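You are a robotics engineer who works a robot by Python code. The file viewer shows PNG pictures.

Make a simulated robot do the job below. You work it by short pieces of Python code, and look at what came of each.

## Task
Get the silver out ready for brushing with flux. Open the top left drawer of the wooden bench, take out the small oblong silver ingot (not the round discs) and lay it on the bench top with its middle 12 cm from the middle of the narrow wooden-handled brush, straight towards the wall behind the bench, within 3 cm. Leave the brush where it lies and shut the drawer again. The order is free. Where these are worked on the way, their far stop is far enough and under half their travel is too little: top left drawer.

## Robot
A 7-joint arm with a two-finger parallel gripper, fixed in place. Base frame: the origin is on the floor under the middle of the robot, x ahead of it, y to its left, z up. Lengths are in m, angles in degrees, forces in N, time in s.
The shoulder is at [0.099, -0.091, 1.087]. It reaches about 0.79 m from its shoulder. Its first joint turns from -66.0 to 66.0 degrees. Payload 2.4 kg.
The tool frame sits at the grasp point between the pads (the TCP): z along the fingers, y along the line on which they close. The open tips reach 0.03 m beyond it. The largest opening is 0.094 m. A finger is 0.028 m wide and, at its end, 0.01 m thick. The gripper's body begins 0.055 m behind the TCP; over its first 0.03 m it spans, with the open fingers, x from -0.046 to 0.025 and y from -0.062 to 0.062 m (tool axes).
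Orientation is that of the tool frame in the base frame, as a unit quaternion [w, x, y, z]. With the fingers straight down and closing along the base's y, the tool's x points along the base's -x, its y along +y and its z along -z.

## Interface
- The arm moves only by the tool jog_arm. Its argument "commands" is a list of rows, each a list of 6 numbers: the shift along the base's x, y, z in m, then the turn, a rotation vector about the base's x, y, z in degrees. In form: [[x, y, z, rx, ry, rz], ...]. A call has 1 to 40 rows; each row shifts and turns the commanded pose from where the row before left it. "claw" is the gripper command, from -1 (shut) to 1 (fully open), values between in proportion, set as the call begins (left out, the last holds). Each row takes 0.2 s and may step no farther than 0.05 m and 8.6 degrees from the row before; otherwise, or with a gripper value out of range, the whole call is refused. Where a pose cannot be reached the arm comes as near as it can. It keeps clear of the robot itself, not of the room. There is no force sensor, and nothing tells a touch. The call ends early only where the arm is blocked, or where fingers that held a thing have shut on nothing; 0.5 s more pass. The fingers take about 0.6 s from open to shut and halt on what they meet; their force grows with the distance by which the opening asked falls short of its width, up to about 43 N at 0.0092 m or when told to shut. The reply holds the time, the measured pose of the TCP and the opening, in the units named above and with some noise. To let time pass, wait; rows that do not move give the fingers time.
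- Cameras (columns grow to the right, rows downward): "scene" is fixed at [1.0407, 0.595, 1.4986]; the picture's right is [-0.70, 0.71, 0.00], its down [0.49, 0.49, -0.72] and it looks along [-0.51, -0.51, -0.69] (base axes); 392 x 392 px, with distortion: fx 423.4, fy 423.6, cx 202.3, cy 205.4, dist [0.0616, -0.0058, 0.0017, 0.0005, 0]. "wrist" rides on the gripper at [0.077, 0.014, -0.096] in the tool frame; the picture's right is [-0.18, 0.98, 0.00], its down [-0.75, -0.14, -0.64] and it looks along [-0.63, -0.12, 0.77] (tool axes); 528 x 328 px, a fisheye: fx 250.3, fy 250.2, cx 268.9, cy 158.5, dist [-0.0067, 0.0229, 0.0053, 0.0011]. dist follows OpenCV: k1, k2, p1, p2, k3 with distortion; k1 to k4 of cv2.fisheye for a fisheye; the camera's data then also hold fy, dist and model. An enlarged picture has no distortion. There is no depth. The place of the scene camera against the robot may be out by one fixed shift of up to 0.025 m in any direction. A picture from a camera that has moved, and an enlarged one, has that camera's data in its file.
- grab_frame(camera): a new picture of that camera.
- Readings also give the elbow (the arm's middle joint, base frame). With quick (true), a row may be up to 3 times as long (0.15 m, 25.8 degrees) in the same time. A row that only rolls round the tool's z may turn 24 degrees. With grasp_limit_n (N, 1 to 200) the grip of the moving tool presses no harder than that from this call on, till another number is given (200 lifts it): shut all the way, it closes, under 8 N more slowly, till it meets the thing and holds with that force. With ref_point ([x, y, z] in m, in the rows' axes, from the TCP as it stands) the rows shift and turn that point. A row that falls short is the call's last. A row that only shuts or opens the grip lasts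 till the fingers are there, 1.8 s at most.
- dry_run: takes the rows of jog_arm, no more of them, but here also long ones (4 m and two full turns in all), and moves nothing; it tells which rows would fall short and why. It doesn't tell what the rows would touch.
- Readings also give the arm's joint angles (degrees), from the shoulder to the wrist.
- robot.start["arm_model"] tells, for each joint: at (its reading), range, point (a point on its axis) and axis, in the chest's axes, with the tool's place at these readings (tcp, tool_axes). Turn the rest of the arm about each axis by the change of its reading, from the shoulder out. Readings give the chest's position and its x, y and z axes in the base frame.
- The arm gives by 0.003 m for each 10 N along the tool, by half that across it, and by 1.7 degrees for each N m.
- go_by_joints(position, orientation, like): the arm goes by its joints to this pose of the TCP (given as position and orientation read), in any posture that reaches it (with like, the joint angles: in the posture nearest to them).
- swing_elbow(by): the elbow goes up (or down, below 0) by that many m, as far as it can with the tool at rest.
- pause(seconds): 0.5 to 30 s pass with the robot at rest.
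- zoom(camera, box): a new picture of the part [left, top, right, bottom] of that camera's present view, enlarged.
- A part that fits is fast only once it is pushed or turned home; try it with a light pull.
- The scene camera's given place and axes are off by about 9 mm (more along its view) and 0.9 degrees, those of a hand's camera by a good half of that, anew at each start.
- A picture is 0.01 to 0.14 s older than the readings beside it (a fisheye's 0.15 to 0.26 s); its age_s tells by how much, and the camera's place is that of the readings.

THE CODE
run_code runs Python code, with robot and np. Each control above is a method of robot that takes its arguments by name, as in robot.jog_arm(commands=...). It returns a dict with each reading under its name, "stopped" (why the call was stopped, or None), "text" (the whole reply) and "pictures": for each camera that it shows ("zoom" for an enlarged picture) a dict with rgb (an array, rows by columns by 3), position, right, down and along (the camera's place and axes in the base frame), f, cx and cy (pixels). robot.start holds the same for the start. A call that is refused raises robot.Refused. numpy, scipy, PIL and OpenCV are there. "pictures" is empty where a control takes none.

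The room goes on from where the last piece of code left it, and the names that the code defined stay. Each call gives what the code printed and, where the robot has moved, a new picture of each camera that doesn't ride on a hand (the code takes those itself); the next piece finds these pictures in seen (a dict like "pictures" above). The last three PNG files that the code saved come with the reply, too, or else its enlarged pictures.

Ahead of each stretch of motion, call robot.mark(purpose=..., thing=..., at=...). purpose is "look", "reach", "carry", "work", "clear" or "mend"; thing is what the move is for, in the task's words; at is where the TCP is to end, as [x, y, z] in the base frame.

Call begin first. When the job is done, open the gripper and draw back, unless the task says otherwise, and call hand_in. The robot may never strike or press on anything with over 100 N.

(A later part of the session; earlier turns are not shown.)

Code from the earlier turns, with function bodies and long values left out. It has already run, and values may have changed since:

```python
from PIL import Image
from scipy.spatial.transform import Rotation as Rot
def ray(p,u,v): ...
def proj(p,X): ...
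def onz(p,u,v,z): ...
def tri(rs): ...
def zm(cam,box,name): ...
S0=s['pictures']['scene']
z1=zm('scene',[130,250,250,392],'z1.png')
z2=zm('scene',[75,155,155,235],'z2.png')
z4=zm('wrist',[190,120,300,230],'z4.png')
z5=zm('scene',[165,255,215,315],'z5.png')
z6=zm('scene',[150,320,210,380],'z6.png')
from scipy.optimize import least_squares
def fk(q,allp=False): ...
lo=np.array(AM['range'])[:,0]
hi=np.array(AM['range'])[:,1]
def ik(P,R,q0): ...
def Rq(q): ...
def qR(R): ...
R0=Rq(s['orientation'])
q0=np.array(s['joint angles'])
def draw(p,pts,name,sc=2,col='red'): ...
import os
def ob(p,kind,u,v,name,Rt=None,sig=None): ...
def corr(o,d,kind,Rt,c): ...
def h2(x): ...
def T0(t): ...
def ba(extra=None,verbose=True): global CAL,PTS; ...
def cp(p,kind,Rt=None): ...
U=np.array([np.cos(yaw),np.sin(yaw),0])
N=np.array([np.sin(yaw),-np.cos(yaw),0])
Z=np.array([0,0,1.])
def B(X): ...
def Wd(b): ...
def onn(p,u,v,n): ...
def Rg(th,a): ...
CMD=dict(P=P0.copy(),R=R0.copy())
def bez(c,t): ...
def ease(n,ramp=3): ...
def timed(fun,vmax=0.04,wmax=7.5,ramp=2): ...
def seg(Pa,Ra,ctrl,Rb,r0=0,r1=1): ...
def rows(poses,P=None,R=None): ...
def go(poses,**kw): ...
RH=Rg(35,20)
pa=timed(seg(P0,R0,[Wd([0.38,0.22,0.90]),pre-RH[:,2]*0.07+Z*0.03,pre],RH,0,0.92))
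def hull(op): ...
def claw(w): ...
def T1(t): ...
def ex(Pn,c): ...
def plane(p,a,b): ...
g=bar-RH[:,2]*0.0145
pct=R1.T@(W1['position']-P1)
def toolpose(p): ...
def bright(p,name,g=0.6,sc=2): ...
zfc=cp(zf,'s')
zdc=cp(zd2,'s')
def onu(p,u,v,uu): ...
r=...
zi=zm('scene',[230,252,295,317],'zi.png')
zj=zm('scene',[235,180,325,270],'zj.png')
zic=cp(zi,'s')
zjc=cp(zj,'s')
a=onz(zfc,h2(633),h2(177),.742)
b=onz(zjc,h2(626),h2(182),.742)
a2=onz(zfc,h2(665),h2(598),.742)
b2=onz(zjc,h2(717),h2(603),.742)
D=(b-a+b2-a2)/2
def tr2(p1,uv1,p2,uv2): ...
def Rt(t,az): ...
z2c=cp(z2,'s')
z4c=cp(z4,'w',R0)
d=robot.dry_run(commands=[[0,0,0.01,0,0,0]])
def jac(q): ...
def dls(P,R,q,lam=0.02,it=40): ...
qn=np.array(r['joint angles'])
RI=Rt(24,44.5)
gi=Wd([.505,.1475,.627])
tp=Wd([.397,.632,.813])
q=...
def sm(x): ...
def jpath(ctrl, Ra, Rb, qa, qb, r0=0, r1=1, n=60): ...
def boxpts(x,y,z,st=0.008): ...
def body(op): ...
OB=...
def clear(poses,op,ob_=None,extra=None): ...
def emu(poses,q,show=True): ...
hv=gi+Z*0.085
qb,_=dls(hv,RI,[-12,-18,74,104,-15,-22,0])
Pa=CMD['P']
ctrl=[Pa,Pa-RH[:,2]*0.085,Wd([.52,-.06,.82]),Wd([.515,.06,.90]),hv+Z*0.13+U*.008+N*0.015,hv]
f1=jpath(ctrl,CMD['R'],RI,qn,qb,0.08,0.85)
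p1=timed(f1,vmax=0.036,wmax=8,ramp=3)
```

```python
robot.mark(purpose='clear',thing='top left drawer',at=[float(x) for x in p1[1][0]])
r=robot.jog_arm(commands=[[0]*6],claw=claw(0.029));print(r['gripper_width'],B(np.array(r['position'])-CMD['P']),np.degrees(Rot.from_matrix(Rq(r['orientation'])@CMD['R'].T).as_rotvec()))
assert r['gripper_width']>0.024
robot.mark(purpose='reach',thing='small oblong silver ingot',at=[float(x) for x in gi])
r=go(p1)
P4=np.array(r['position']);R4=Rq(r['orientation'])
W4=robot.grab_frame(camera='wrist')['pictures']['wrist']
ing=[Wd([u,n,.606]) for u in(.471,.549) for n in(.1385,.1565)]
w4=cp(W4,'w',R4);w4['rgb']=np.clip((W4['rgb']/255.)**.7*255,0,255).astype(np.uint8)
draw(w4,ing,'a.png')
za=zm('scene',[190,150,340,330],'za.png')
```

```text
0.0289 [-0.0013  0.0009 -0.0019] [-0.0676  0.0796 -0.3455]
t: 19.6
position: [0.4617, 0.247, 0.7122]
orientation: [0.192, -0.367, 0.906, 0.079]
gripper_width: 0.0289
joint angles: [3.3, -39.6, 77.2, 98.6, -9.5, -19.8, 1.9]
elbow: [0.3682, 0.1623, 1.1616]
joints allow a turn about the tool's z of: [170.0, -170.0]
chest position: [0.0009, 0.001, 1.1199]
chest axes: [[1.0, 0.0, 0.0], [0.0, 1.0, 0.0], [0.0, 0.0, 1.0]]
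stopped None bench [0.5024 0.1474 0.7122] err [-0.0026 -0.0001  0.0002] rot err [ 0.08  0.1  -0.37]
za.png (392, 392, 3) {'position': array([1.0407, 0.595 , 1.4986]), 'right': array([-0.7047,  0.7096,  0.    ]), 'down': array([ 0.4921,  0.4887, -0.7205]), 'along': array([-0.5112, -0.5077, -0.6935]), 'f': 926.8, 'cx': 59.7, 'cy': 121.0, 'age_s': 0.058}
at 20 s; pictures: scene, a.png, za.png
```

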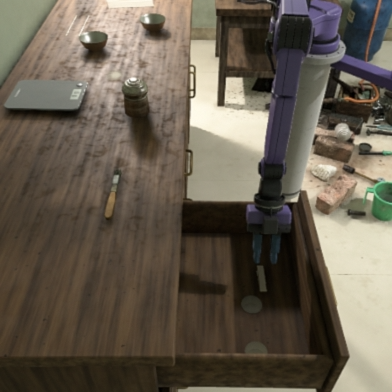

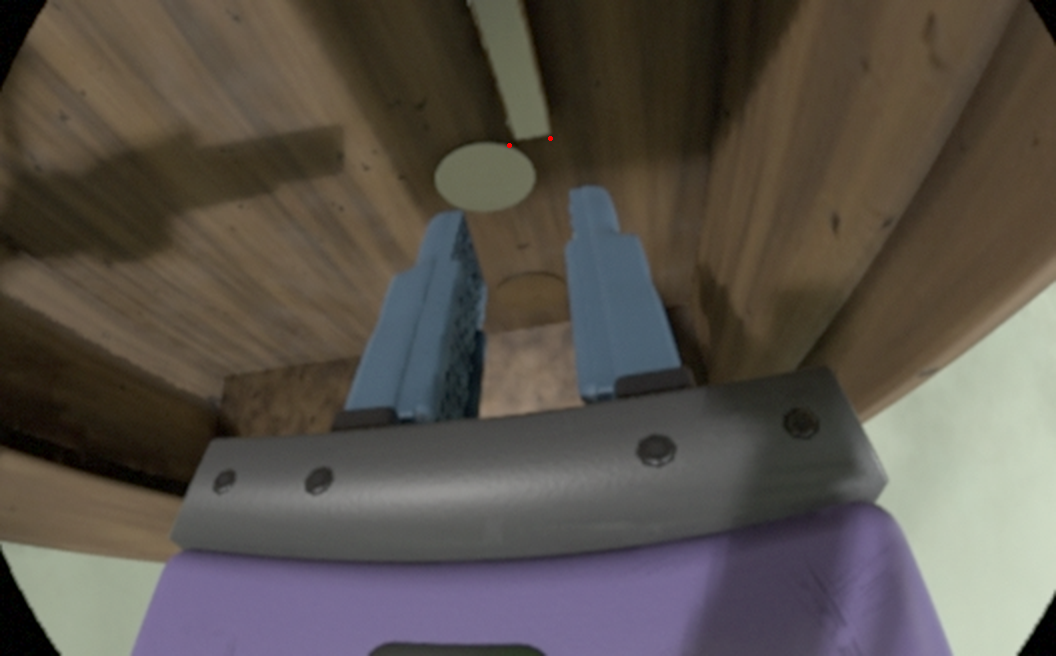

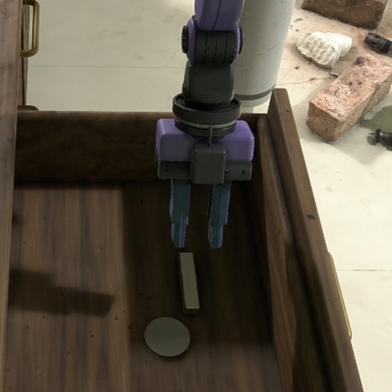

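```python
zk=zm('wrist',[180,0,320,140],'zk.png');bright(zk,'zk.png',0.55)
zl=zm('scene',[235,235,300,300],'zl.png')
zlc=cp(zl,'s');zlc['rgb']=np.clip((zl['rgb']/255.)**.6*255,0,255).astype(np.uint8)
print(B(toolpose(W4)[0]),B(toolpose(zk)[0]),np.degrees(Rot.from_matrix(toolpose(W4)[1]@RI.T).as_rotvec()),pct)
draw(zlc,[P4+R4@np.array([x,y,.03]) for x in(-.0135,.0135) for y in(-.0145,.0145)],'zl.png')
```

```text
zk.png (528, 528, 3) {'position': array([0.375 , 0.1827, 0.7686]), 'right': array([-0.563 ,  0.8228,  0.0779]), 'down': array([0.4078, 0.1947, 0.8921]), 'along': array([ 0.7188,  0.534 , -0.4451]), 'f': 758.1, 'cx': 336.5, 'cy': 584.2, 'age_s': 0.181}
zl.png (392, 392, 3) {'position': array([1.0407, 0.595 , 1.4986]), 'right': array([-0.7047,  0.7096,  0.    ]), 'down': array([ 0.4921,  0.4887, -0.7205]), 'along': array([-0.5112, -0.5077, -0.6935]), 'f': 2564.7, 'cx': -197.4, 'cy': -178.1, 'age_s': 0.058}
[0.504  0.1479 0.7113] [0.504  0.1479 0.7113] [-0.016   0.0939 -0.2979] [ 0.076   0.0148 -0.0964]
at 20 s; pictures: zk.png, zl.png
```

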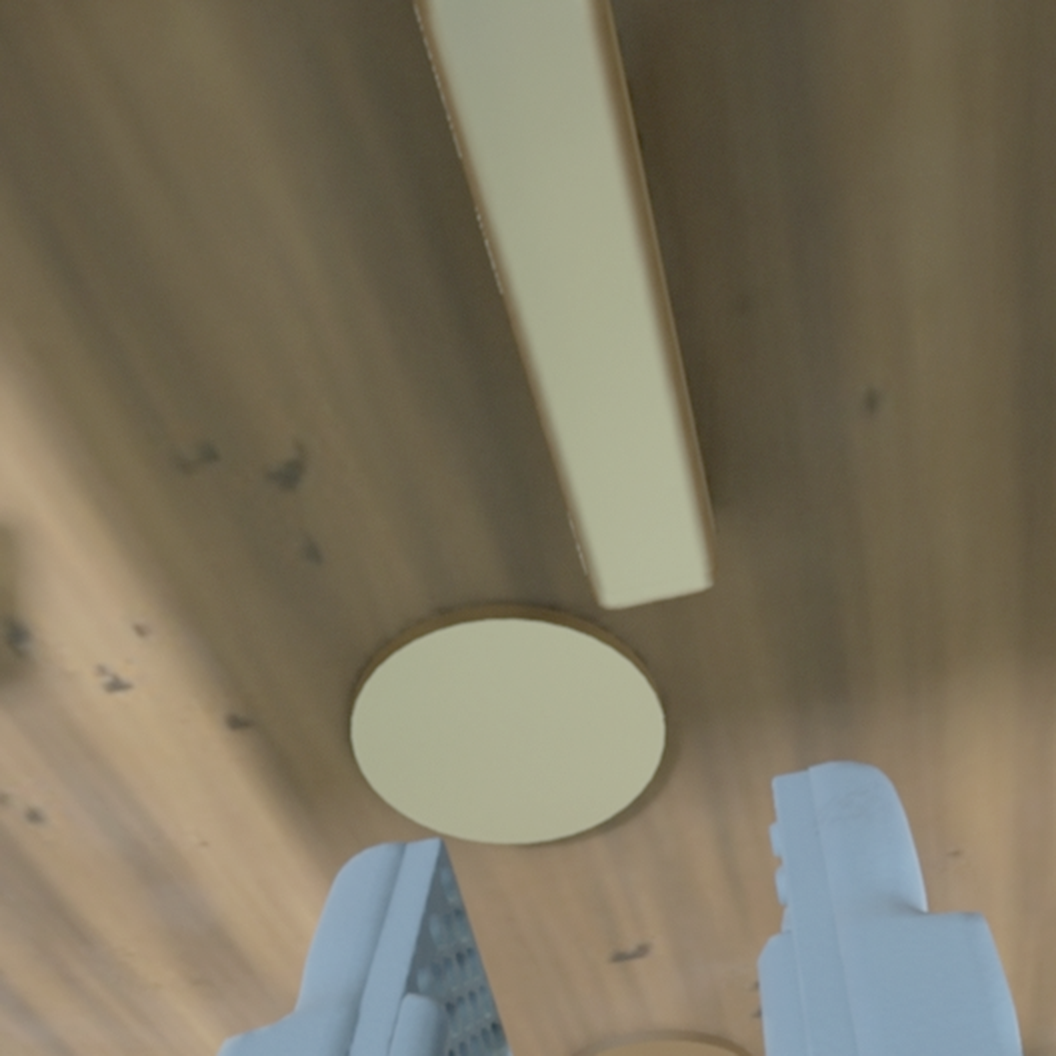

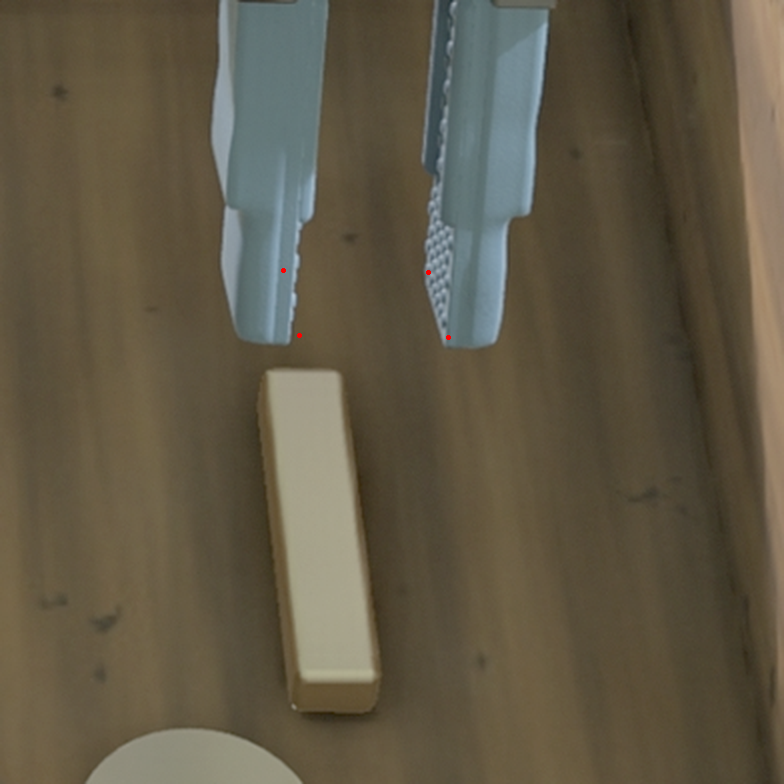

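```python
zkc=cp(zk,'w',R4)
for A_,B_ in[((542,457),(872,401)),((166,419),(288,474)),((160,468),(312,551)),((52,582),(237,721)),((398,472),(658,597)),((261,632),(508,731))]:
    X,e=tri([ray(zic,h2(A_[0]),h2(A_[1])),ray(zkc,h2(B_[0]),h2(B_[1]))]);print(B(X),round(e[0],4))
for uv in[(420,0),(606,0),(597,600),(715,580)]: print(B(onz(zkc,h2(uv[0]),h2(uv[1]),.604)))
print(B(RI@np.array([.014,0,.03])),B(RI@np.array([-.014,0,.03])))
```

```text
[0.5344 0.114  0.5915] 0.0006
[0.5267 0.1914 0.5919] 0.0007
[0.5389 0.1932 0.592 ] 0.0009
[0.5666 0.2168 0.5921] 0.0008
[0.5475 0.1463 0.6046] 0.0008
[0.5783 0.1757 0.5935] 0.0006
[0.4727 0.1544 0.604 ]
[0.4765 0.1372 0.604 ]
[0.5467 0.1539 0.604 ]
[0.5473 0.1375 0.604 ]
[-0.0006 -0.     -0.0331] [ 0.025   0.     -0.0217]
at 20 s; pictures: none, as the robot has not moved
```

```python
gi=Wd([.505,.1463,.627])
robot.mark(purpose='reach',thing='small oblong silver ingot',at=[float(x) for x in gi])
r=go(timed(seg(CMD['P'],CMD['R'],[gi+Z*.04,gi],RI),vmax=0.024),claw=claw(0.042))
assert r['stopped'] is None
r=robot.jog_arm(commands=[[0]*6],claw=-1,grasp_limit_n=35);print(r['text'],B(r['position']))
W5=robot.grab_frame(camera='wrist')['pictures']['wrist'];bright(W5,'a.png',0.7)
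zl=zm('scene',[230,240,295,305],'zl.png');bright(zl,'zl.png')
```

```text
t: 21.1
position: [0.4621, 0.2472, 0.6246]
orientation: [0.192, -0.367, 0.906, 0.079]
gripper_width: 0.0416
joint angles: [0.6, -36.1, 94.1, 82.1, -10.2, -20.3, 1.8]
elbow: [0.3685, 0.1658, 1.075]
joints allow a turn about the tool's z of: [170.0, -170.0]
chest position: [0.0009, 0.001, 1.1199]
chest axes: [[1.0, 0.0, 0.0], [0.0, 1.0, 0.0], [0.0, 0.0, 1.0]]
stopped None bench [0.5029 0.1476 0.6246] err [-0.0021  0.0013 -0.0024] rot err [ 0.08  0.1  -0.37]
t: 22.6
position: [0.462, 0.2475, 0.6247]
orientation: [0.192, -0.367, 0.906, 0.079]
gripper_width: 0.0175
joint angles: [0.6, -36.2, 94.1, 82.2, -10.3, -20.3, 1.9]
elbow: [0.3685, 0.1658, 1.075]
joints allow a turn about the tool's z of: [170.0, -170.0]
chest position: [0.0009, 0.001, 1.1199]
chest axes: [[1.0, 0.0, 0.0], [0.0, 1.0, 0.0], [0.0, 0.0, 1.0]] [0.503  0.1473 0.6247]
zl.png (392, 392, 3) {'position': array([1.0407, 0.595 , 1.4986]), 'right': array([-0.7047,  0.7096,  0.    ]), 'down': array([ 0.4921,  0.4887, -0.7205]), 'along': array([-0.5112, -0.5077, -0.6935]), 'f': 2561.4, 'cx': -166.7, 'cy': -207.7, 'age_s': 0.083}
at 23 s; pictures: scene, a.png, zl.png
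```

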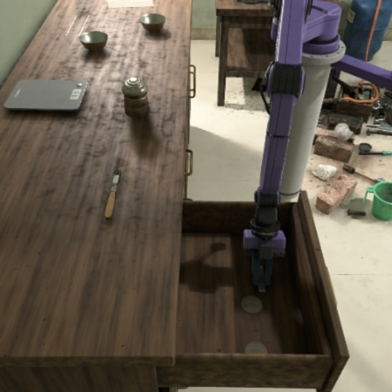

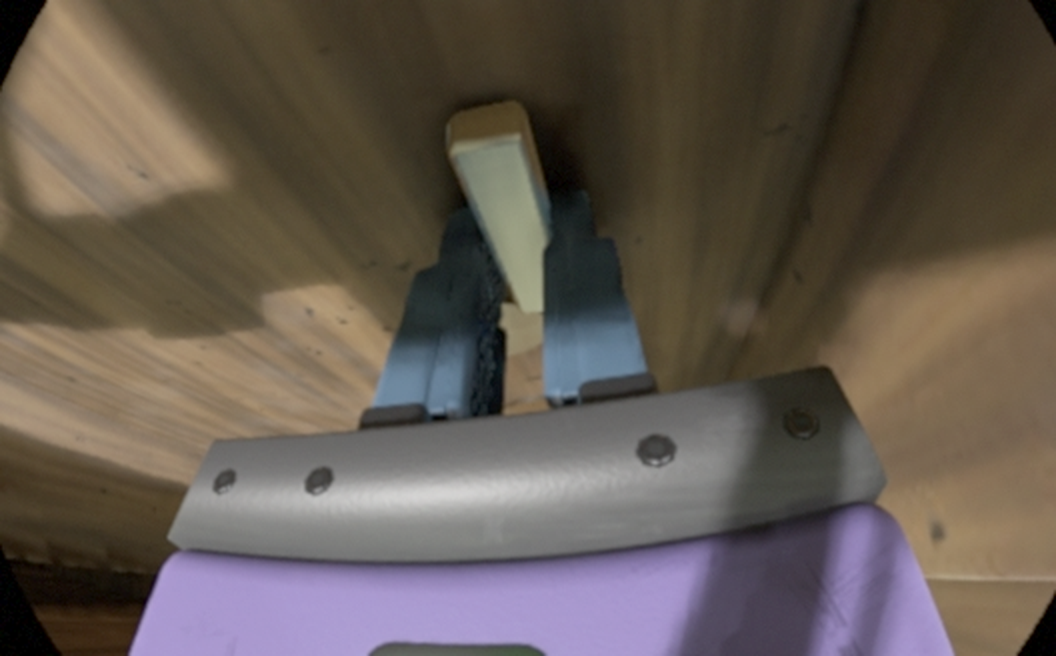

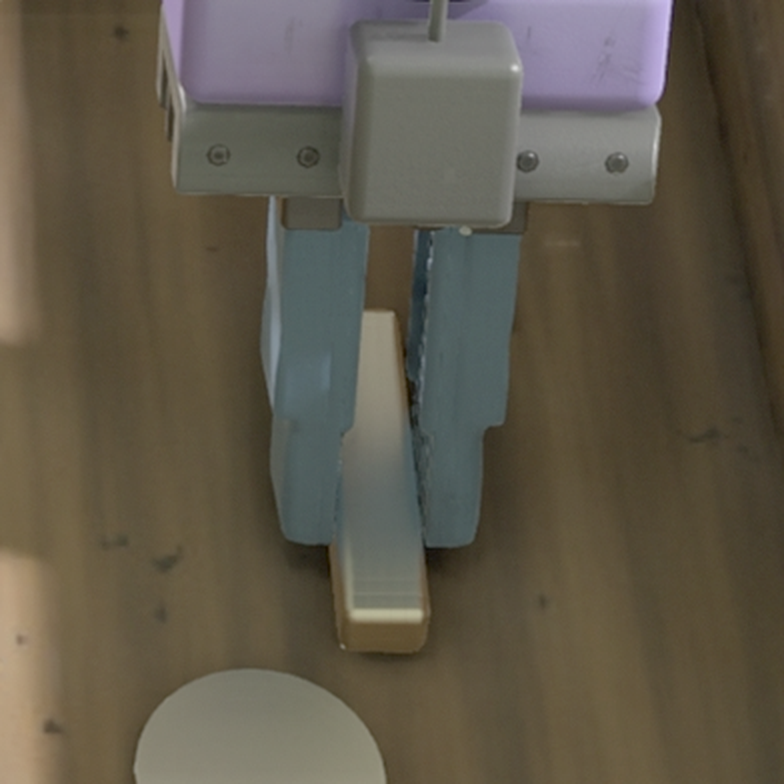

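```python
PG=np.array(r['position']);qg=np.array(r['joint angles'])
for A_,B_ in[((204,317),(469,291)),((237,265),(418,242)),((331,237),(440,151)),((52,291),(343,375))]:
    X,e=tri([ray(z2c,*A_),ray(z4c,*B_)]);print(B(X),round(e[0],4))
az=-5;RP=Rt(24,az);hdir=np.array([np.cos(np.radians(az)),np.sin(np.radians(az)),0])
TGT=Wd([.398,.633,.78]);tp=TGT-hdir*0.006+Z*0.033
hp=tp+Z*0.03
qb,e=dls(hp,RP,[15,-1,80,42,6,35,-13]);print(qb,e)
Pa=CMD['P'];ctrl=[Pa,Pa+Z*0.17+U*0.008,Pa+Z*0.30+N*0.0,Wd([.46,.33,.92]),hp+Z*0.06-N*0.04,hp]
f2=jpath(ctrl,RI,RP,qg,qb,0.22,0.97)
p2=timed(f2,vmax=0.04,wmax=7,ramp=4)
qe=emu(p2,qg)
ingp=(boxpts((.47,.548),(.138,.156),(.592,.606)))
ingp=(Wd(ingp)-PG)@RI
print(clear([f2(t) for t in np.linspace(0,1,100)],0.018,extra=ingp))
print([round(float(np.degrees(np.arccos((r_@RI.T)[2,2].clip(-1,1)))),1) for p_,r_ in p2])
print(robot.dry_run(commands=rows(p2+[(tp,RP)]))['text'])
```

```text
[0.4803 0.4922 0.7809] 0.0005
[0.4461 0.4818 0.7811] 0.0004
[0.4257 0.4393 0.7807] 0.0003
[0.4656 0.5658 0.7818] 0.0004
[ 15.4219  -1.2492  78.4705  45.5193   6.9164  32.4688 -14.2236] 4.761300104830086e-05
[0.5054 0.1463 0.6359] [  1. -37.  92.  84. -10. -20.   2.] 0.0
[0.5061 0.1464 0.6536] [  1. -37.  88.  88. -10. -20.   2.] 0.0
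[0.5069 0.1468 0.6802] [  2. -38.  83.  92. -10. -20.   2.] 0.0
[0.5072 0.1486 0.7156] [  3. -39.  77.  98. -10. -19.   2.] 0.0
[0.5063 0.1539 0.7551] [  4. -40.  69. 105.  -9. -19.   2.] 0.0
[0.5036 0.165  0.7933] [  6. -40.  62. 110.  -9. -18.   2.] 0.0
[0.4986 0.1842 0.8278] [  7. -40.  55. 113.  -7. -15.   0.] 0.0
[0.4912 0.2119 0.8553] [  8. -38.  50. 115.  -5. -11.  -2.] 0.0
[0.4823 0.2455 0.8748] [  8. -34.  47. 115.  -2.  -7.  -5.] 0.0001
[0.4729 0.2821 0.8873] [  7. -27.  45. 114.   0.  -3.  -8.] 0.0001
[0.4632 0.3201 0.8948] [  6. -21.  44. 111.  -0.   2.  -8.] 0.0001
[0.4535 0.3586 0.8986] [  7. -17.  45. 107.  -1.   6.  -8.] 0.0001
[0.4439 0.3973 0.8995] [  9. -15.  47. 102.  -0.  10.  -8.] 0.0001
[0.4345 0.4361 0.8982] [ 11. -13.  50.  95.   1.  14.  -8.] 0.0001
[0.4253 0.4747 0.8947] [ 13. -12.  53.  88.   2.  18.  -9.] 0.0001
[0.4163 0.5132 0.8891] [ 15. -10.  57.  80.   3.  22. -10.] 0.0001
[0.4078 0.5513 0.881 ] [ 16.  -8.  62.  71.   4.  26. -11.] 0.0
[0.4008 0.5846 0.8708] [ 17.  -6.  68.  62.   5.  29. -12.] 0.0
[0.3964 0.6084 0.86  ] [ 18.  -5.  73.  54.   6.  31. -13.] 0.0
[0.3944 0.6227 0.8497] [ 18.  -5.  77.  48.   6.  32. -13.] 0.0
[0.3941 0.6284 0.843 ] [ 18.  -4.  79.  45.   6.  32. -13.] 0.0
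{'front': (0.041, 0), 'ifront': (0.027, 0), 'side': (0.008, 0), 'bench': (0.03, 99), 'bar': (0.097, 0), 'brush': (0.046, 86)}
[0.1, 0.2, 0.2, 0.3, 1.3, 2.5, 2.8, 2.9, 2.9, 3.1, 3.5, 3.9, 4.2, 4.4, 4.4, 4.1, 3.4, 2.4, 1.5, 0.6, 0.0]
every row is in reach
at 23 s; pictures: scene
```

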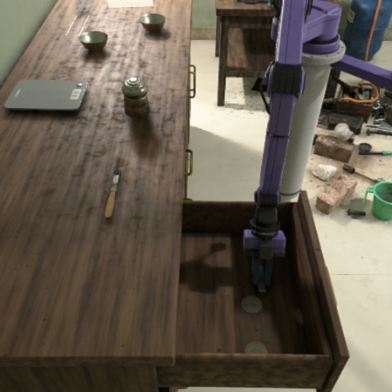

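```python
TGT=Wd([.398,.633,.781]);tp=TGT-hdir*0.006+Z*0.0335;hp=tp+Z*0.018
ctrl=[Pa,Pa+Z*0.17+U*0.008,Pa+Z*0.30,Wd([.46,.33,.915]),hp+Z*0.065-N*0.035,hp]
f2=jpath(ctrl,RI,RP,qg,dls(hp,RP,qb)[0],0.22,0.97)
p2=timed(f2,vmax=0.04,wmax=7,ramp=4)
t=robot.dry_run(commands=rows(p2+[(tp,RP)]))['text'];print(t);assert t.startswith('every')
robot.mark(purpose='carry',thing='small oblong silver ingot',at=[float(x) for x in tp])
r=go(p2)
P6=np.array(r['position']);R6=Rq(r['orientation'])
W6=robot.grab_frame(camera='wrist')['pictures']['wrist'];bright(W6,'a.png',0.8)
zl=zm('scene',[25,125,135,235],'zl.png');bright(zl,'zl.png',0.8)
```

```text
every row is in reach
t: 27.2
position: [0.7228, -0.172, 0.8303]
orientation: [0.204, 0.043, 0.978, -0.007]
gripper_width: 0.0174
joint angles: [19.7, -6.5, 81.2, 42.2, 6.1, 33.5, -12.4]
elbow: [0.4098, -0.1115, 1.136]
joints allow a turn about the tool's z of: [190.0, -170.0]
chest position: [0.0009, 0.001, 1.1199]
chest axes: [[1.0, 0.0, 0.0], [0.0, 1.0, 0.0], [0.0, 0.0, 1.0]]
stopped None bench [0.395  0.6293 0.8303] err [ 0.0009  0.0009 -0.0022] rot err [0.26 0.42 0.01]
zl.png (392, 392, 3) {'position': array([1.0407, 0.595 , 1.4986]), 'right': array([-0.7047,  0.7096,  0.    ]), 'down': array([ 0.4921,  0.4887, -0.7205]), 'along': array([-0.5112, -0.5077, -0.6935]), 'f': 1513.4, 'cx': 629.7, 'cy': 286.6, 'age_s': 0.079}
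at 27 s; pictures: scene, a.png, zl.png
```

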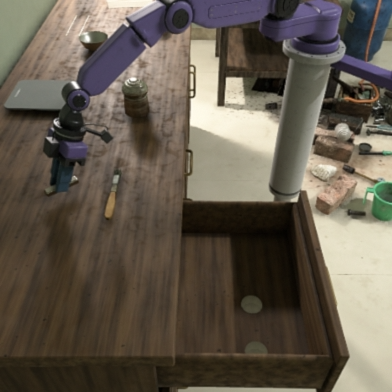

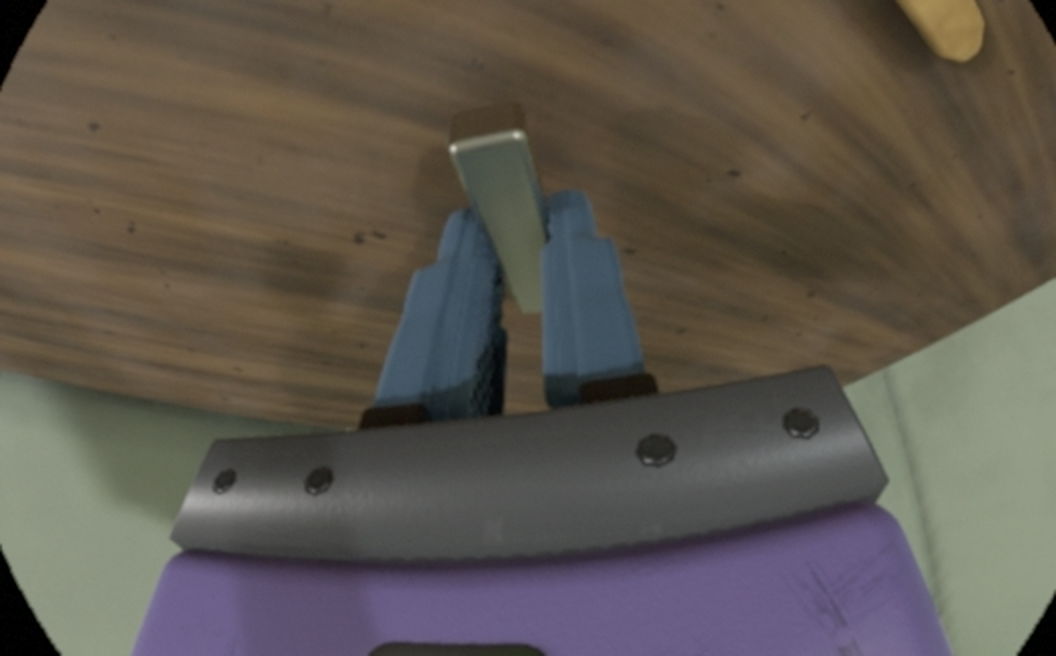

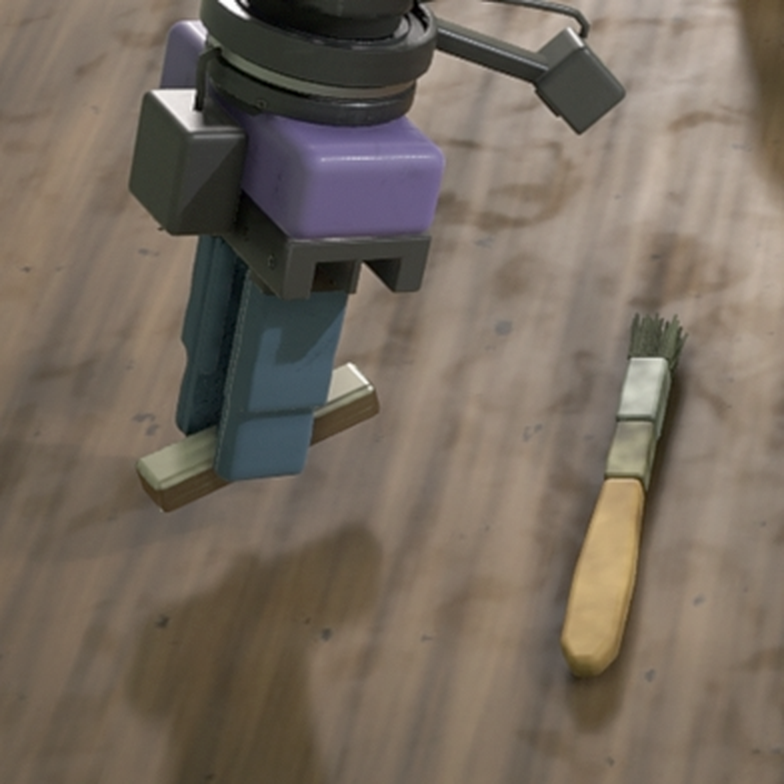

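```python
w6=cp(W6,'w',R6);zlc=cp(zl,'s');zs=[]
for A_,B_ in[((326,634),(733,174)),((162,622),(630,251)),((427,637),(805,116)),((152,424),(360,238))]:
    X,e=tri([ray(zlc,h2(A_[0]),h2(A_[1])),ray(w6,h2(B_[0]),h2(B_[1]))]);print(B(X),round(e[0],4));zs.append(X[2])
zb_=float(np.median(zs));assert abs(zb_-.781)<.004
tp[2]=(zb_+.781)/2+0.0327+0.001
robot.mark(purpose='carry',thing='small oblong silver ingot',at=[float(x) for x in tp])
r=go([(CMD['P']+(tp-CMD['P'])*k,RP) for k in(.45,.8,1)])
assert r['stopped'] is None
robot.mark(purpose='clear',thing='small oblong silver ingot',at=[float(x) for x in tp+Z*.05])
r=robot.jog_arm(commands=[[0]*6],claw=claw(0.040));print(r['text'],B(r['position']))
W7=robot.grab_frame(camera='wrist')['pictures']['wrist'];bright(W7,'a.png',0.8)
zl=zm('scene',[25,125,135,235],'zl.png');bright(zl,'zl.png',0.8)
RS=Rt(50,-45.5);ps=Wd([.53,-.022,.697]);pe=Wd([.53,.341,.697])
Pa=CMD['P'];ctrl=[Pa+Z*.13-hdir*.01,Wd([.44,.40,.90]),Wd([.50,.05,.90]),Wd([.53,-.09,.86]),Wd([.53,-.07,.71]),ps]
f3=seg(Pa,RP,ctrl,RS,0.08,0.8)
p3=timed(f3,vmax=0.046,wmax=7,ramp=3)
p4=timed(seg(ps,RS,[pe],RS),vmax=0.026,ramp=4)
emu(p3+p4,np.array(r['joint angles']))
print(clear([f3(t) for t in np.linspace(0.02,1,100)],0.04))
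print(clear([(pe,RS)],0.04,{'bench':OB['bench'],'bar':((.49,.618),(.327,.366),(.633,.644))}))
print(len(p3),len(p4),robot.dry_run(commands=rows(p3+p4[1::2]+[p4[-1]]))['text'])
```

```text
[0.4622 0.5999 0.7796] 0.0005
[0.4587 0.6532 0.7798] 0.0013
[0.4627 0.5674 0.7795] 0.0003
[0.3618 0.6837 0.78  ] 0.0004
t: 28.1
position: [0.7219, -0.1724, 0.814]
orientation: [0.204, 0.043, 0.978, -0.007]
gripper_width: 0.0174
joint angles: [19.3, -6.1, 84.4, 39.2, 6.2, 33.3, -12.5]
elbow: [0.4084, -0.1131, 1.1265]
joints allow a turn about the tool's z of: [190.0, -160.0]
chest position: [0.0009, 0.001, 1.1199]
chest axes: [[1.0, 0.0, 0.0], [0.0, 1.0, 0.0], [0.0, 0.0, 1.0]]
stopped None bench [0.3941 0.629  0.814 ] err [-0.      0.0005 -0.0001] rot err [0.26 0.42 0.01]
t: 28.8
position: [0.722, -0.1724, 0.8142]
orientation: [0.204, 0.043, 0.978, -0.007]
gripper_width: 0.0403
joint angles: [19.3, -6.1, 84.4, 39.3, 6.2, 33.2, -12.5]
elbow: [0.4084, -0.1131, 1.1265]
joints allow a turn about the tool's z of: [190.0, -160.0]
chest position: [0.0009, 0.001, 1.1199]
chest axes: [[1.0, 0.0, 0.0], [0.0, 1.0, 0.0], [0.0, 0.0, 1.0]] [0.3941 0.629  0.8142]
zl.png (392, 392, 3) {'position': array([1.0407, 0.595 , 1.4986]), 'right': array([-0.7047,  0.7096,  0.    ]), 'down': array([ 0.4921,  0.4887, -0.7205]), 'along': array([-0.5112, -0.5077, -0.6935]), 'f': 1513.4, 'cx': 629.7, 'cy': 286.6, 'age_s': 0.078}
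[0.3937 0.6267 0.8269] [ 20.  -7.  81.  44.   6.  31. -13.] 0.0
[0.3945 0.6161 0.8504] [ 20.  -8.  75.  52.   6.  29. -12.] 0.0
[0.3994 0.586  0.8742] [19. -9. 66. 67.  2. 22. -5.] 0.0
[0.4073 0.5435 0.8882] [13. -6. 58. 81. -9. 14. 11.] 0.0
[0.4158 0.4993 0.8951] [ -4.  11.  53.  92. -30.   8.  34.] 0.0001
[0.4245 0.4548 0.8982] [-30.  39.  52.  95. -50.   6.  53.] 0.0001
[0.4332 0.4101 0.8989] [-53.  61.  53.  92. -58.   7.  64.] 0.0
[0.4419 0.3654 0.8979] [-64.  69.  53.  95. -82.   9.  93.] 0.0053
[0.4506 0.3208 0.8955] [ -64.   62.   50.  103. -107.   15.  125.] 0.0001
[0.4592 0.2763 0.8917] [ -64.   55.   49.  109. -112.   21.  138.] 0.0001
[0.4679 0.2319 0.8865] [ -64.   48.   49.  113. -110.   26.  146.] 0.0001
[0.4765 0.1877 0.8798] [ -64.   39.   50.  115. -105.   31.  151.] 0.0001
[0.4852 0.1439 0.8712] [-64.  31.  52. 114. -98.  35. 155.] 0.0001
[0.4938 0.1005 0.8603] [-64.  23.  55. 112. -89.  39. 156.] 0.0001
[0.5023 0.0581 0.8461] [-64.  15.  59. 107. -79.  43. 156.] 0.0001
[0.5107 0.0176 0.8273] [-64.   8.  65.  99. -70.  48. 156.] 0.0001
[ 0.5188 -0.0186  0.801 ] [-64.   2.  73.  88. -62.  54. 155.] 0.0001
[ 0.5257 -0.0436  0.7641] [-64.  -1.  84.  72. -55.  61. 154.] 0.0001
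[ 0.5292 -0.0457  0.7259] [-64.  -1.  92.  62. -54.  63. 153.] 0.0001
[ 0.53   -0.0331  0.7035] [-63.  -1.  96.  58. -55.  62. 152.] 0.0001
[ 0.53  -0.022  0.697] [-62.  -0.  97.  57. -56.  61. 153.] 0.0
[ 0.53   -0.0164  0.697 ] [-62.  -0.  97.  58. -57.  61. 153.] 0.0001
[ 0.53   -0.0052  0.697 ] [-61.   0.  97.  59. -58.  60. 153.] 0.0
[0.53   0.0115 0.697 ] [-60.   1.  96.  61. -60.  59. 154.] 0.0
[0.53   0.0338 0.697 ] [-58.   1.  96.  63. -63.  57. 155.] 0.0
[0.53  0.059 0.697] [-56.   2.  95.  65. -66.  56. 156.] 0.0
[0.53   0.0841 0.697 ] [-54.   3.  95.  66. -69.  55. 157.] 0.0
[0.53   0.1092 0.697 ] [-52.   4.  94.  67. -72.  53. 157.] 0.0
[0.53   0.1344 0.697 ] [-50.   5.  94.  68. -75.  53. 157.] 0.0
[0.53   0.1595 0.697 ] [-48.   6.  94.  68. -78.  52. 157.] 0.0
[0.53   0.1846 0.697 ] [-46.   7.  94.  67. -80.  51. 156.] 0.0
[0.53   0.2098 0.697 ] [-44.   8.  95.  66. -82.  50. 155.] 0.0
[0.53   0.2349 0.697 ] [-42.   9.  95.  65. -84.  49. 154.] 0.0
[0.53  0.26  0.697] [-40.   9.  95.  64. -85.  48. 152.] 0.0
[0.53   0.2852 0.697 ] [-38.  10.  96.  61. -87.  47. 150.] 0.0001
[0.53   0.3075 0.697 ] [-36.  11.  97.  59. -87.  46. 148.] 0.0001
[0.53   0.3242 0.697 ] [-35.  11.  98.  57. -87.  46. 146.] 0.0
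[0.53   0.3354 0.697 ] [-34.  11.  98.  55. -87.  45. 144.] 0.0
[0.53  0.341 0.697] [-33.  11.  98.  54. -87.  45. 143.] 0.0
{'front': (0.016, 99), 'ifront': (0.037, 99), 'side': (0.155, 99), 'bench': (0.016, 0), 'bar': (0.023, 99), 'brush': (0.053, 13)}
{'bench': (0.021, 0), 'bar': (0.023, 0)}
21 18 every row is in reach
at 29 s; pictures: scene, a.png, zl.png
```

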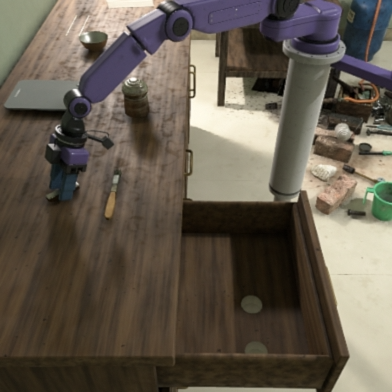

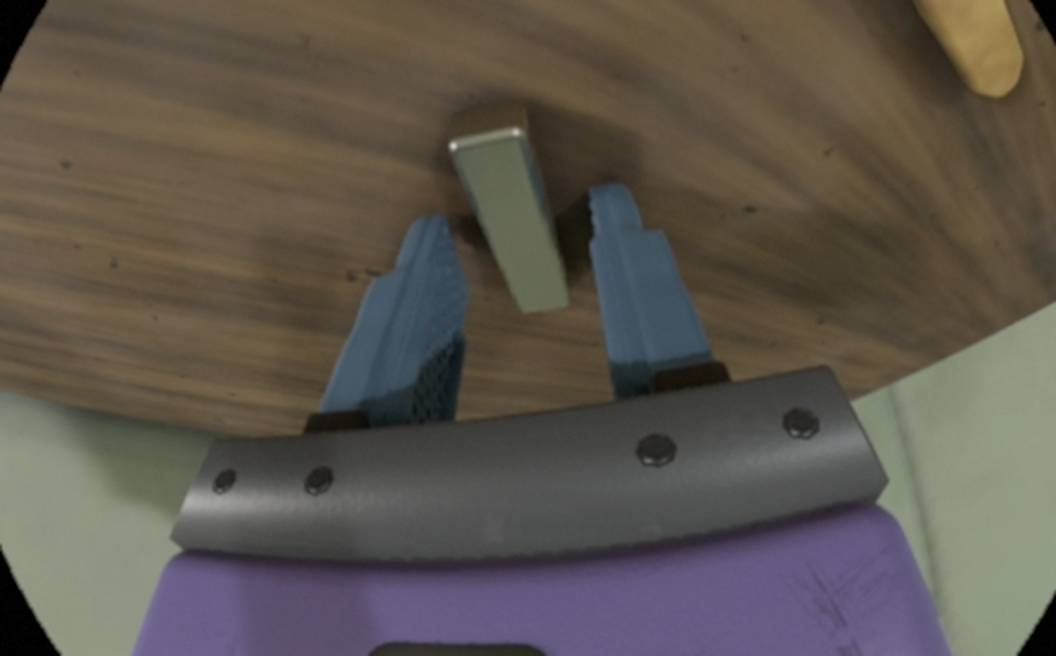

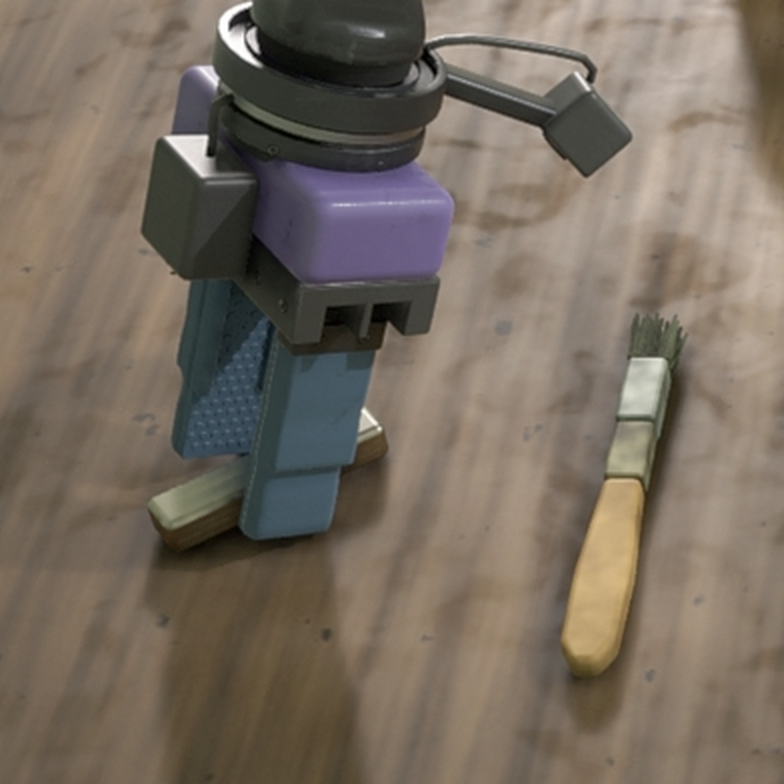

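```python
qn=np.array(r['joint angles'])
w7=cp(W7,'w',Rq(r['orientation']))
c=[B(onz(w7,h2(a),h2(b),.794)) for a,b in((450,148),(525,129),(522,313),(569,305))];print(np.mean(c,0),c)
qb,e=dls(ps,RS,[-30,-40,100,45,-62,62,140]);print(qb,e)
ctrl=[Pa,Pa+Z*.13-hdir*.01,Wd([.44,.40,.89]),Wd([.50,.05,.88]),Wd([.53,-.09,.86]),Wd([.53,-.07,.71]),ps]
f3=jpath(ctrl,RP,RS,qn,qb,0.08,0.85)
p3=timed(f3,vmax=0.046,wmax=7.5,ramp=3)
emu(p3+p4[3::4]+[p4[-1]],qn)
for p_,r_ in p3: print(np.degrees(Rot.from_matrix(r_@RP.T).as_rotvec()).round(0),end=' ')
OB['ingot']=((.365,.43),(.6,.665),(.78,.795))
print(clear([f3(t) for t in np.linspace(0.05,1,100)],0.04))
print(len(p3),len(p4),robot.dry_run(commands=rows(p3+p4[1::2]+[p4[-1]]))['text'])
```

```text
[0.3951 0.6269 0.794 ] [array([0.3649, 0.6037, 0.794 ]), array([0.3764, 0.5925, 0.794 ]), array([0.4138, 0.6609, 0.794 ]), array([0.4253, 0.6503, 0.794 ])]
[-32.4345 -38.8669 101.3519  46.11   -47.0312  69.1366 149.0982] 6.117022459656853e-06
[0.3937 0.6267 0.8266] [ 20.  -7.  81.  43.   6.  32. -13.] 0.0
[0.3945 0.6165 0.8494] [ 20.  -8.  76.  50.   6.  32. -12.] 0.0
[0.3993 0.587  0.8722] [19. -9. 69. 59.  5. 33. -9.] 0.0001
[0.407  0.5454 0.8848] [17. -9. 63. 67.  2. 35. -1.] 0.0001
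[0.4153 0.5023 0.8904] [ 14. -10.  59.  73.  -1.  37.   7.] 0.0001
[0.4237 0.4589 0.8925] [ 11. -11.  57.  78.  -3.  39.  15.] 0.0001
[0.4321 0.4154 0.8924] [  7. -12.  55.  82.  -6.  40.  23.] 0.0001
[0.4406 0.372  0.8908] [  4. -13.  53.  86.  -9.  42.  31.] 0.0001
[0.449  0.3287 0.888 ] [  0. -15.  53.  88. -12.  44.  39.] 0.0001
[0.4575 0.2854 0.884 ] [ -4. -16.  53.  90. -15.  46.  48.] 0.0001
[0.4659 0.2422 0.879 ] [ -8. -18.  53.  91. -18.  47.  56.] 0.0001
[0.4743 0.1992 0.8729] [-12. -21.  55.  92. -21.  49.  66.] 0.0
[0.4827 0.1564 0.8652] [-17. -23.  56.  92. -25.  51.  76.] 0.0
[0.4911 0.114  0.8558] [-21. -25.  59.  90. -29.  53.  86.] 0.0
[0.4994 0.0722 0.8439] [-26. -28.  62.  88. -33.  55.  98.] 0.0
[0.5071 0.0349 0.8298] [-30. -30.  66.  85. -36.  57. 109.] 0.0
[0.5135 0.0048 0.8142] [-33. -31.  71.  81. -40.  59. 120.] 0.0
[ 0.5189 -0.0188  0.7969] [-36. -32.  76.  76. -43.  61. 130.] 0.0
[ 0.5233 -0.036   0.7771] [-38. -33.  81.  71. -46.  63. 139.] 0.0
[ 0.5268 -0.0461  0.7539] [-40. -32.  87.  65. -48.  65. 147.] 0.0
[ 0.5292 -0.0455  0.7248] [-41. -31.  94.  58. -50.  66. 151.] 0.0
[ 0.53   -0.0329  0.7032] [-42. -29.  98.  54. -50.  66. 152.] 0.0001
[ 0.53  -0.022  0.697] [-41. -28.  99.  52. -50.  66. 151.] 0.0
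[0.53   0.0338 0.697 ] [-35. -28.  97.  58. -56.  61. 153.] 0.0001
[0.53   0.1344 0.697 ] [-26. -28.  95.  64. -66.  56. 155.] 0.0
[0.53   0.2349 0.697 ] [-17. -24.  96.  62. -75.  52. 152.] 0.0
[0.53   0.3242 0.697 ] [-12. -18.  98.  55. -80.  49. 145.] 0.0001
[0.53  0.341 0.697] [-12. -17.  99.  53. -81.  48. 143.] 0.0
[0. 0. 0.] [0. 1. 1.] [ 1.  4. -0.] [ 2.  8. -3.] [ 3. 13. -5.] [ 2. 17. -7.] [ 1. 20. -9.] [ -1.  23. -11.] [ -4.  25. -13.] [ -8.  26. -14.] [-12.  25. -15.] [-16.  24. -16.] [-20.  20. -17.] [-22.  15. -18.] [-24.   9. -19.] [-24.   2. -22.] [-23.  -5. -24.] [-20. -11. -27.] [-17. -17. -30.] [-14. -22. -34.] [-11. -24. -37.] [-11. -24. -38.] [-11. -24. -40.] {'front': (0.016, 99), 'ifront': (0.037, 99), 'side': (0.155, 64), 'bench': (0.034, 0), 'bar': (0.023, 99), 'brush': (0.051, 10), 'ingot': (0.019, 0)}
23 18 every row is in reach
at 29 s; pictures: scene
```

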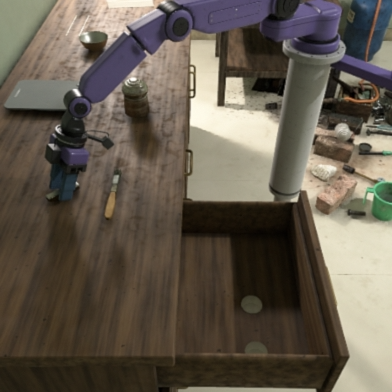

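```python
def mix(fa,fb,k):
    def f(t):
        p_,a=fa(t);_,b=fb(t);return p_,Rot.from_rotvec(k*Rot.from_matrix(b@a.T).as_rotvec()).as_matrix()@a
    return f
cands={}
for r0,k in[(.25,0),(.35,0),(.45,0),(.3,.25),(.4,.25),(.3,.5)]:
    f=mix(seg(Pa,RP,ctrl[1:],RS,r0,0.85),f3,k);pp=timed(f,vmax=0.046,wmax=7.5,ramp=3);q=qn;Q=[q]
    for p_,r_ in pp+p4[3::4]+[p4[-1]]: q,e=dls(p_,r_,q);Q.append(q)
    Q=np.array(Q);rw=np.array(rows(pp));cands[(r0,k)]=(f,pp)
    print(r0,k,len(pp),'turn',np.linalg.norm(rw[:,3:],axis=1).sum().round(0),'maxstep',np.abs(np.diff(Q[:len(pp)+1],axis=0)).max(0).round(0),'min',Q.min(0).round(0),'max',Q.max(0).round(0))
```

```text
0.25 0 21 turn 48.0 maxstep [29. 31. 11. 16. 43.  8. 53.] min [ -64.  -11.   48.   39. -119.    4.  -13.] max [ 20.  67.  98. 116.   6.  63. 157.]
0.35 0 21 turn 48.0 maxstep [23. 23. 10. 15. 52.  9. 58.] min [ -64.  -11.   47.   39. -116.    3.  -13.] max [ 20.  61.  98. 116.   6.  63. 157.]
0.45 0 22 turn 48.0 maxstep [20. 24.  9. 13. 44.  8. 55.] min [ -64.  -11.   46.   39. -125.    3.  -13.] max [ 20.  61.  98. 118.   6.  63. 157.]
0.3 0.25 21 turn 57.0 maxstep [12.  8. 10. 14. 22.  7. 27.] min [-64. -11.  45.  39. -87.  12. -13.] max [ 20.  13.  98. 116.   6.  62. 157.]
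0.4 0.25 22 turn 58.0 maxstep [ 8.  4.  9. 12. 15.  7. 21.] min [-63. -11.  44.  39. -87.  12. -13.] max [ 20.   9.  98. 116.   6.  62. 157.]
0.3 0.5 22 turn 70.0 maxstep [ 5.  3.  9. 11.  9.  6. 15.] min [-48. -25.  46.  39. -83.  22. -13.] max [ 20.  -6.  98. 109.   6.  65. 156.]
at 29 s; pictures: none, as the robot has not moved
```

```python
f,pp=cands[(.3,.5)]
c=clear([f(t) for t in np.linspace(0.05,1,100)],0.04);print(c);assert min(v[0] for v in c.values())>0.012
t=robot.dry_run(commands=rows(pp+p4))['text'];print(t);assert t.startswith('every')
robot.mark(purpose='reach',thing='top left drawer',at=[float(x) for x in ps])
r=go(pp)
assert r['stopped'] is None and np.linalg.norm(np.array(r['position'])-ps)<0.006
robot.mark(purpose='work',thing='top left drawer',at=[float(x) for x in pe])
r=go(p4)
W8=robot.grab_frame(camera='wrist')['pictures']['wrist'];bright(W8,'a.png',0.7)
z6b=zm('scene',[150,320,210,380],'z6b.png');z1b=zm('scene',[130,250,250,392],'z1b.png')
Image.fromarray(np.vstack([np.hstack([z6['rgb'],z6b['rgb']]),np.hstack([z1['rgb'],z1b['rgb']])])).save('cmp.png');os.remove('z6b.png');os.remove('z1b.png')
```

```text
{'front': (0.016, 99), 'ifront': (0.037, 99), 'side': (0.155, 63), 'bench': (0.034, 0), 'bar': (0.023, 99), 'brush': (0.051, 10), 'ingot': (0.019, 0)}
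every row is in reach
t: 33.6
position: [0.3633, 0.385, 0.6939]
orientation: [0.389, 0.353, 0.836, -0.161]
gripper_width: 0.0403
joint angles: [-47.5, -19.6, 98.6, 54.9, -52.0, 63.4, 152.9]
elbow: [0.2008, 0.3608, 1.0491]
joints allow a turn about the tool's z of: [20.0, -320.0]
chest position: [0.0009, 0.001, 1.1199]
chest axes: [[1.0, 0.0, 0.0], [0.0, 1.0, 0.0], [0.0, 0.0, 1.0]]
stopped None bench [ 0.529  -0.02    0.6939] err [-0.001   0.002  -0.0031] rot err [ 0.38 -0.07 -0.14]
t: 37.4
position: [0.6121, 0.1343, 0.6956]
orientation: [0.389, 0.348, 0.838, -0.157]
gripper_width: 0.0408
joint angles: [-17.2, -10.8, 97.9, 55.8, -83.4, 47.0, 145.2]
elbow: [0.3785, 0.1722, 1.0534]
joints allow a turn about the tool's z of: [30.0, -310.0]
chest position: [0.0007, 0.0011, 1.1199]
chest axes: [[1.0, 0.0, 0.0002], [0.0, 1.0, -0.0001], [-0.0002, 0.0001, 1.0]]
stopped None bench [0.5307 0.3332 0.6956] err [ 0.0007 -0.0078 -0.0014] rot err [ 0.58 -0.04  0.6 ]
z6b.png (392, 392, 3) {'position': array([1.0407, 0.595 , 1.4986]), 'right': array([-0.7047,  0.7096,  0.    ]), 'down': array([ 0.4921,  0.4887, -0.7205]), 'along': array([-0.5112, -0.5077, -0.6935]), 'f': 2784.4, 'cx': 341.8, 'cy': -745.0, 'age_s': 0.071}
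z1b.png (392, 392, 3) {'position': array([1.0407, 0.595 , 1.4986]), 'right': array([-0.7047,  0.7096,  0.    ]), 'down': array([ 0.4921,  0.4887, -0.7205]), 'along': array([-0.5112, -0.5077, -0.6935]), 'f': 1189.3, 'cx': 230.2, 'cy': -124.9, 'age_s': 0.071}
at 37 s; pictures: scene, a.png, cmp.png
```

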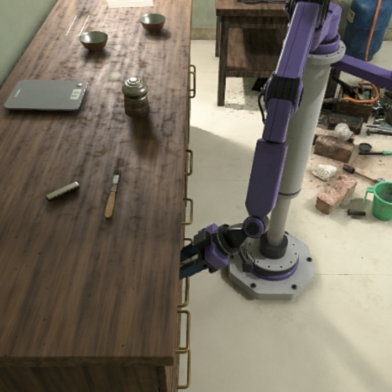

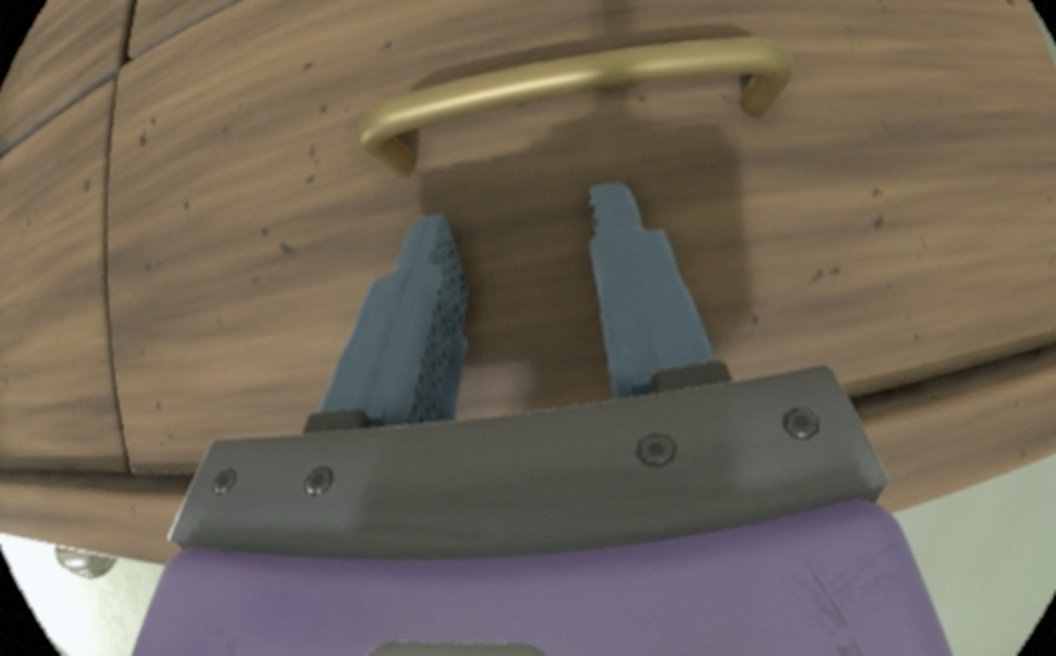

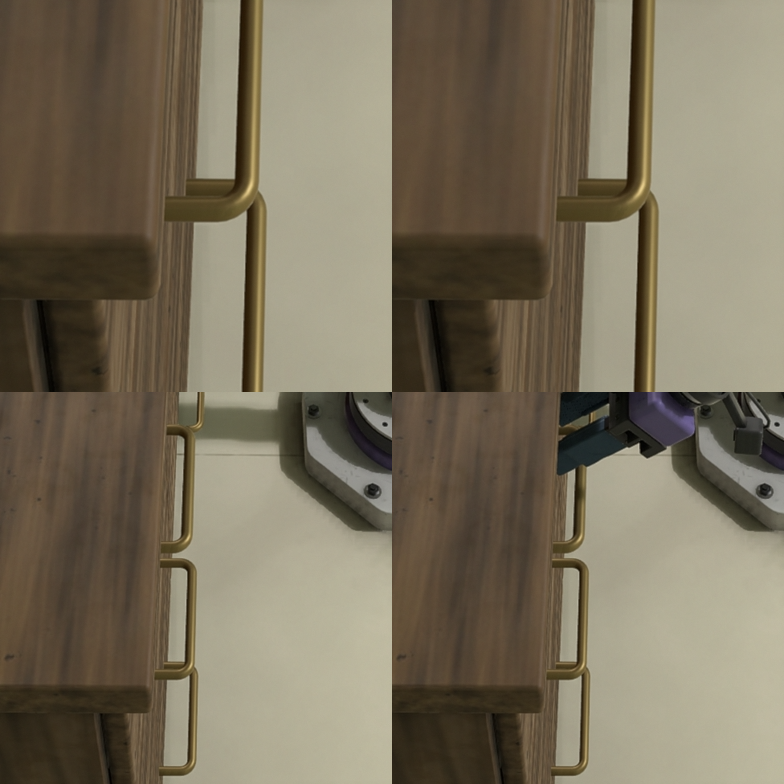

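```python
e=pe-N*0.11+Z*0.07-U*0.02
p5=timed(seg(CMD['P'],RS,[pe-N*0.06+Z*0.005,e],RS),vmax=0.04)
t=robot.dry_run(commands=rows(p5))['text'];print(t);assert t.startswith('every')
robot.mark(purpose='clear',thing='top left drawer',at=[float(x) for x in e])
r=go(p5)
zl=zm('scene',[25,135,135,245],'zl.png');bright(zl,'zl.png',0.8)
z5b=zm('scene',[165,255,215,315],'t.png');z2b=zm('scene',[75,155,155,235],'t.png');os.remove('t.png')
S9=robot.grab_frame(camera='scene')['pictures']['scene']
Image.fromarray(np.vstack([np.hstack([z5['rgb'],z2['rgb'],S0['rgb']]),np.hstack([z5b['rgb'],z2b['rgb'],S9['rgb']])])).save('cmp.png')
```

```text
every row is in reach
t: 39.0
position: [0.5267, 0.1936, 0.7675]
orientation: [0.388, 0.352, 0.837, -0.159]
gripper_width: 0.0405
joint angles: [-24.8, -14.4, 79.4, 85.6, -82.6, 49.9, 160.7]
elbow: [0.3449, 0.2406, 1.1477]
joints allow a turn about the tool's z of: [10.0, -330.0]
chest position: [0.0009, 0.001, 1.1199]
chest axes: [[1.0, 0.0, 0.0], [0.0, 1.0, 0.0], [0.0, 0.0, 1.0]]
stopped None bench [0.5114 0.2311 0.7675] err [0.0014 0.0001 0.0005] rot err [0.58 0.01 0.07]
zl.png (392, 392, 3) {'position': array([1.0407, 0.595 , 1.4986]), 'right': array([-0.7047,  0.7096,  0.    ]), 'down': array([ 0.4921,  0.4887, -0.7205]), 'along': array([-0.5112, -0.5077, -0.6935]), 'f': 1513.4, 'cx': 629.7, 'cy': 250.9, 'age_s': 0.07}
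t.png (392, 392, 3) {'position': array([1.0407, 0.595 , 1.4986]), 'right': array([-0.7047,  0.7096,  0.    ]), 'down': array([ 0.4921,  0.4887, -0.7205]), 'along': array([-0.5112, -0.5077, -0.6935]), 'f': 2792.3, 'cx': 277.0, 'cy': -326.4, 'age_s': 0.07}
t.png (392, 392, 3) {'position': array([1.0407, 0.595 , 1.4986]), 'right': array([-0.7047,  0.7096,  0.    ]), 'down': array([ 0.4921,  0.4887, -0.7205]), 'along': array([-0.5112, -0.5077, -0.6935]), 'f': 2078.1, 'cx': 622.6, 'cy': 246.8, 'age_s': 0.07}
at 39 s; pictures: scene, zl.png, cmp.png
```

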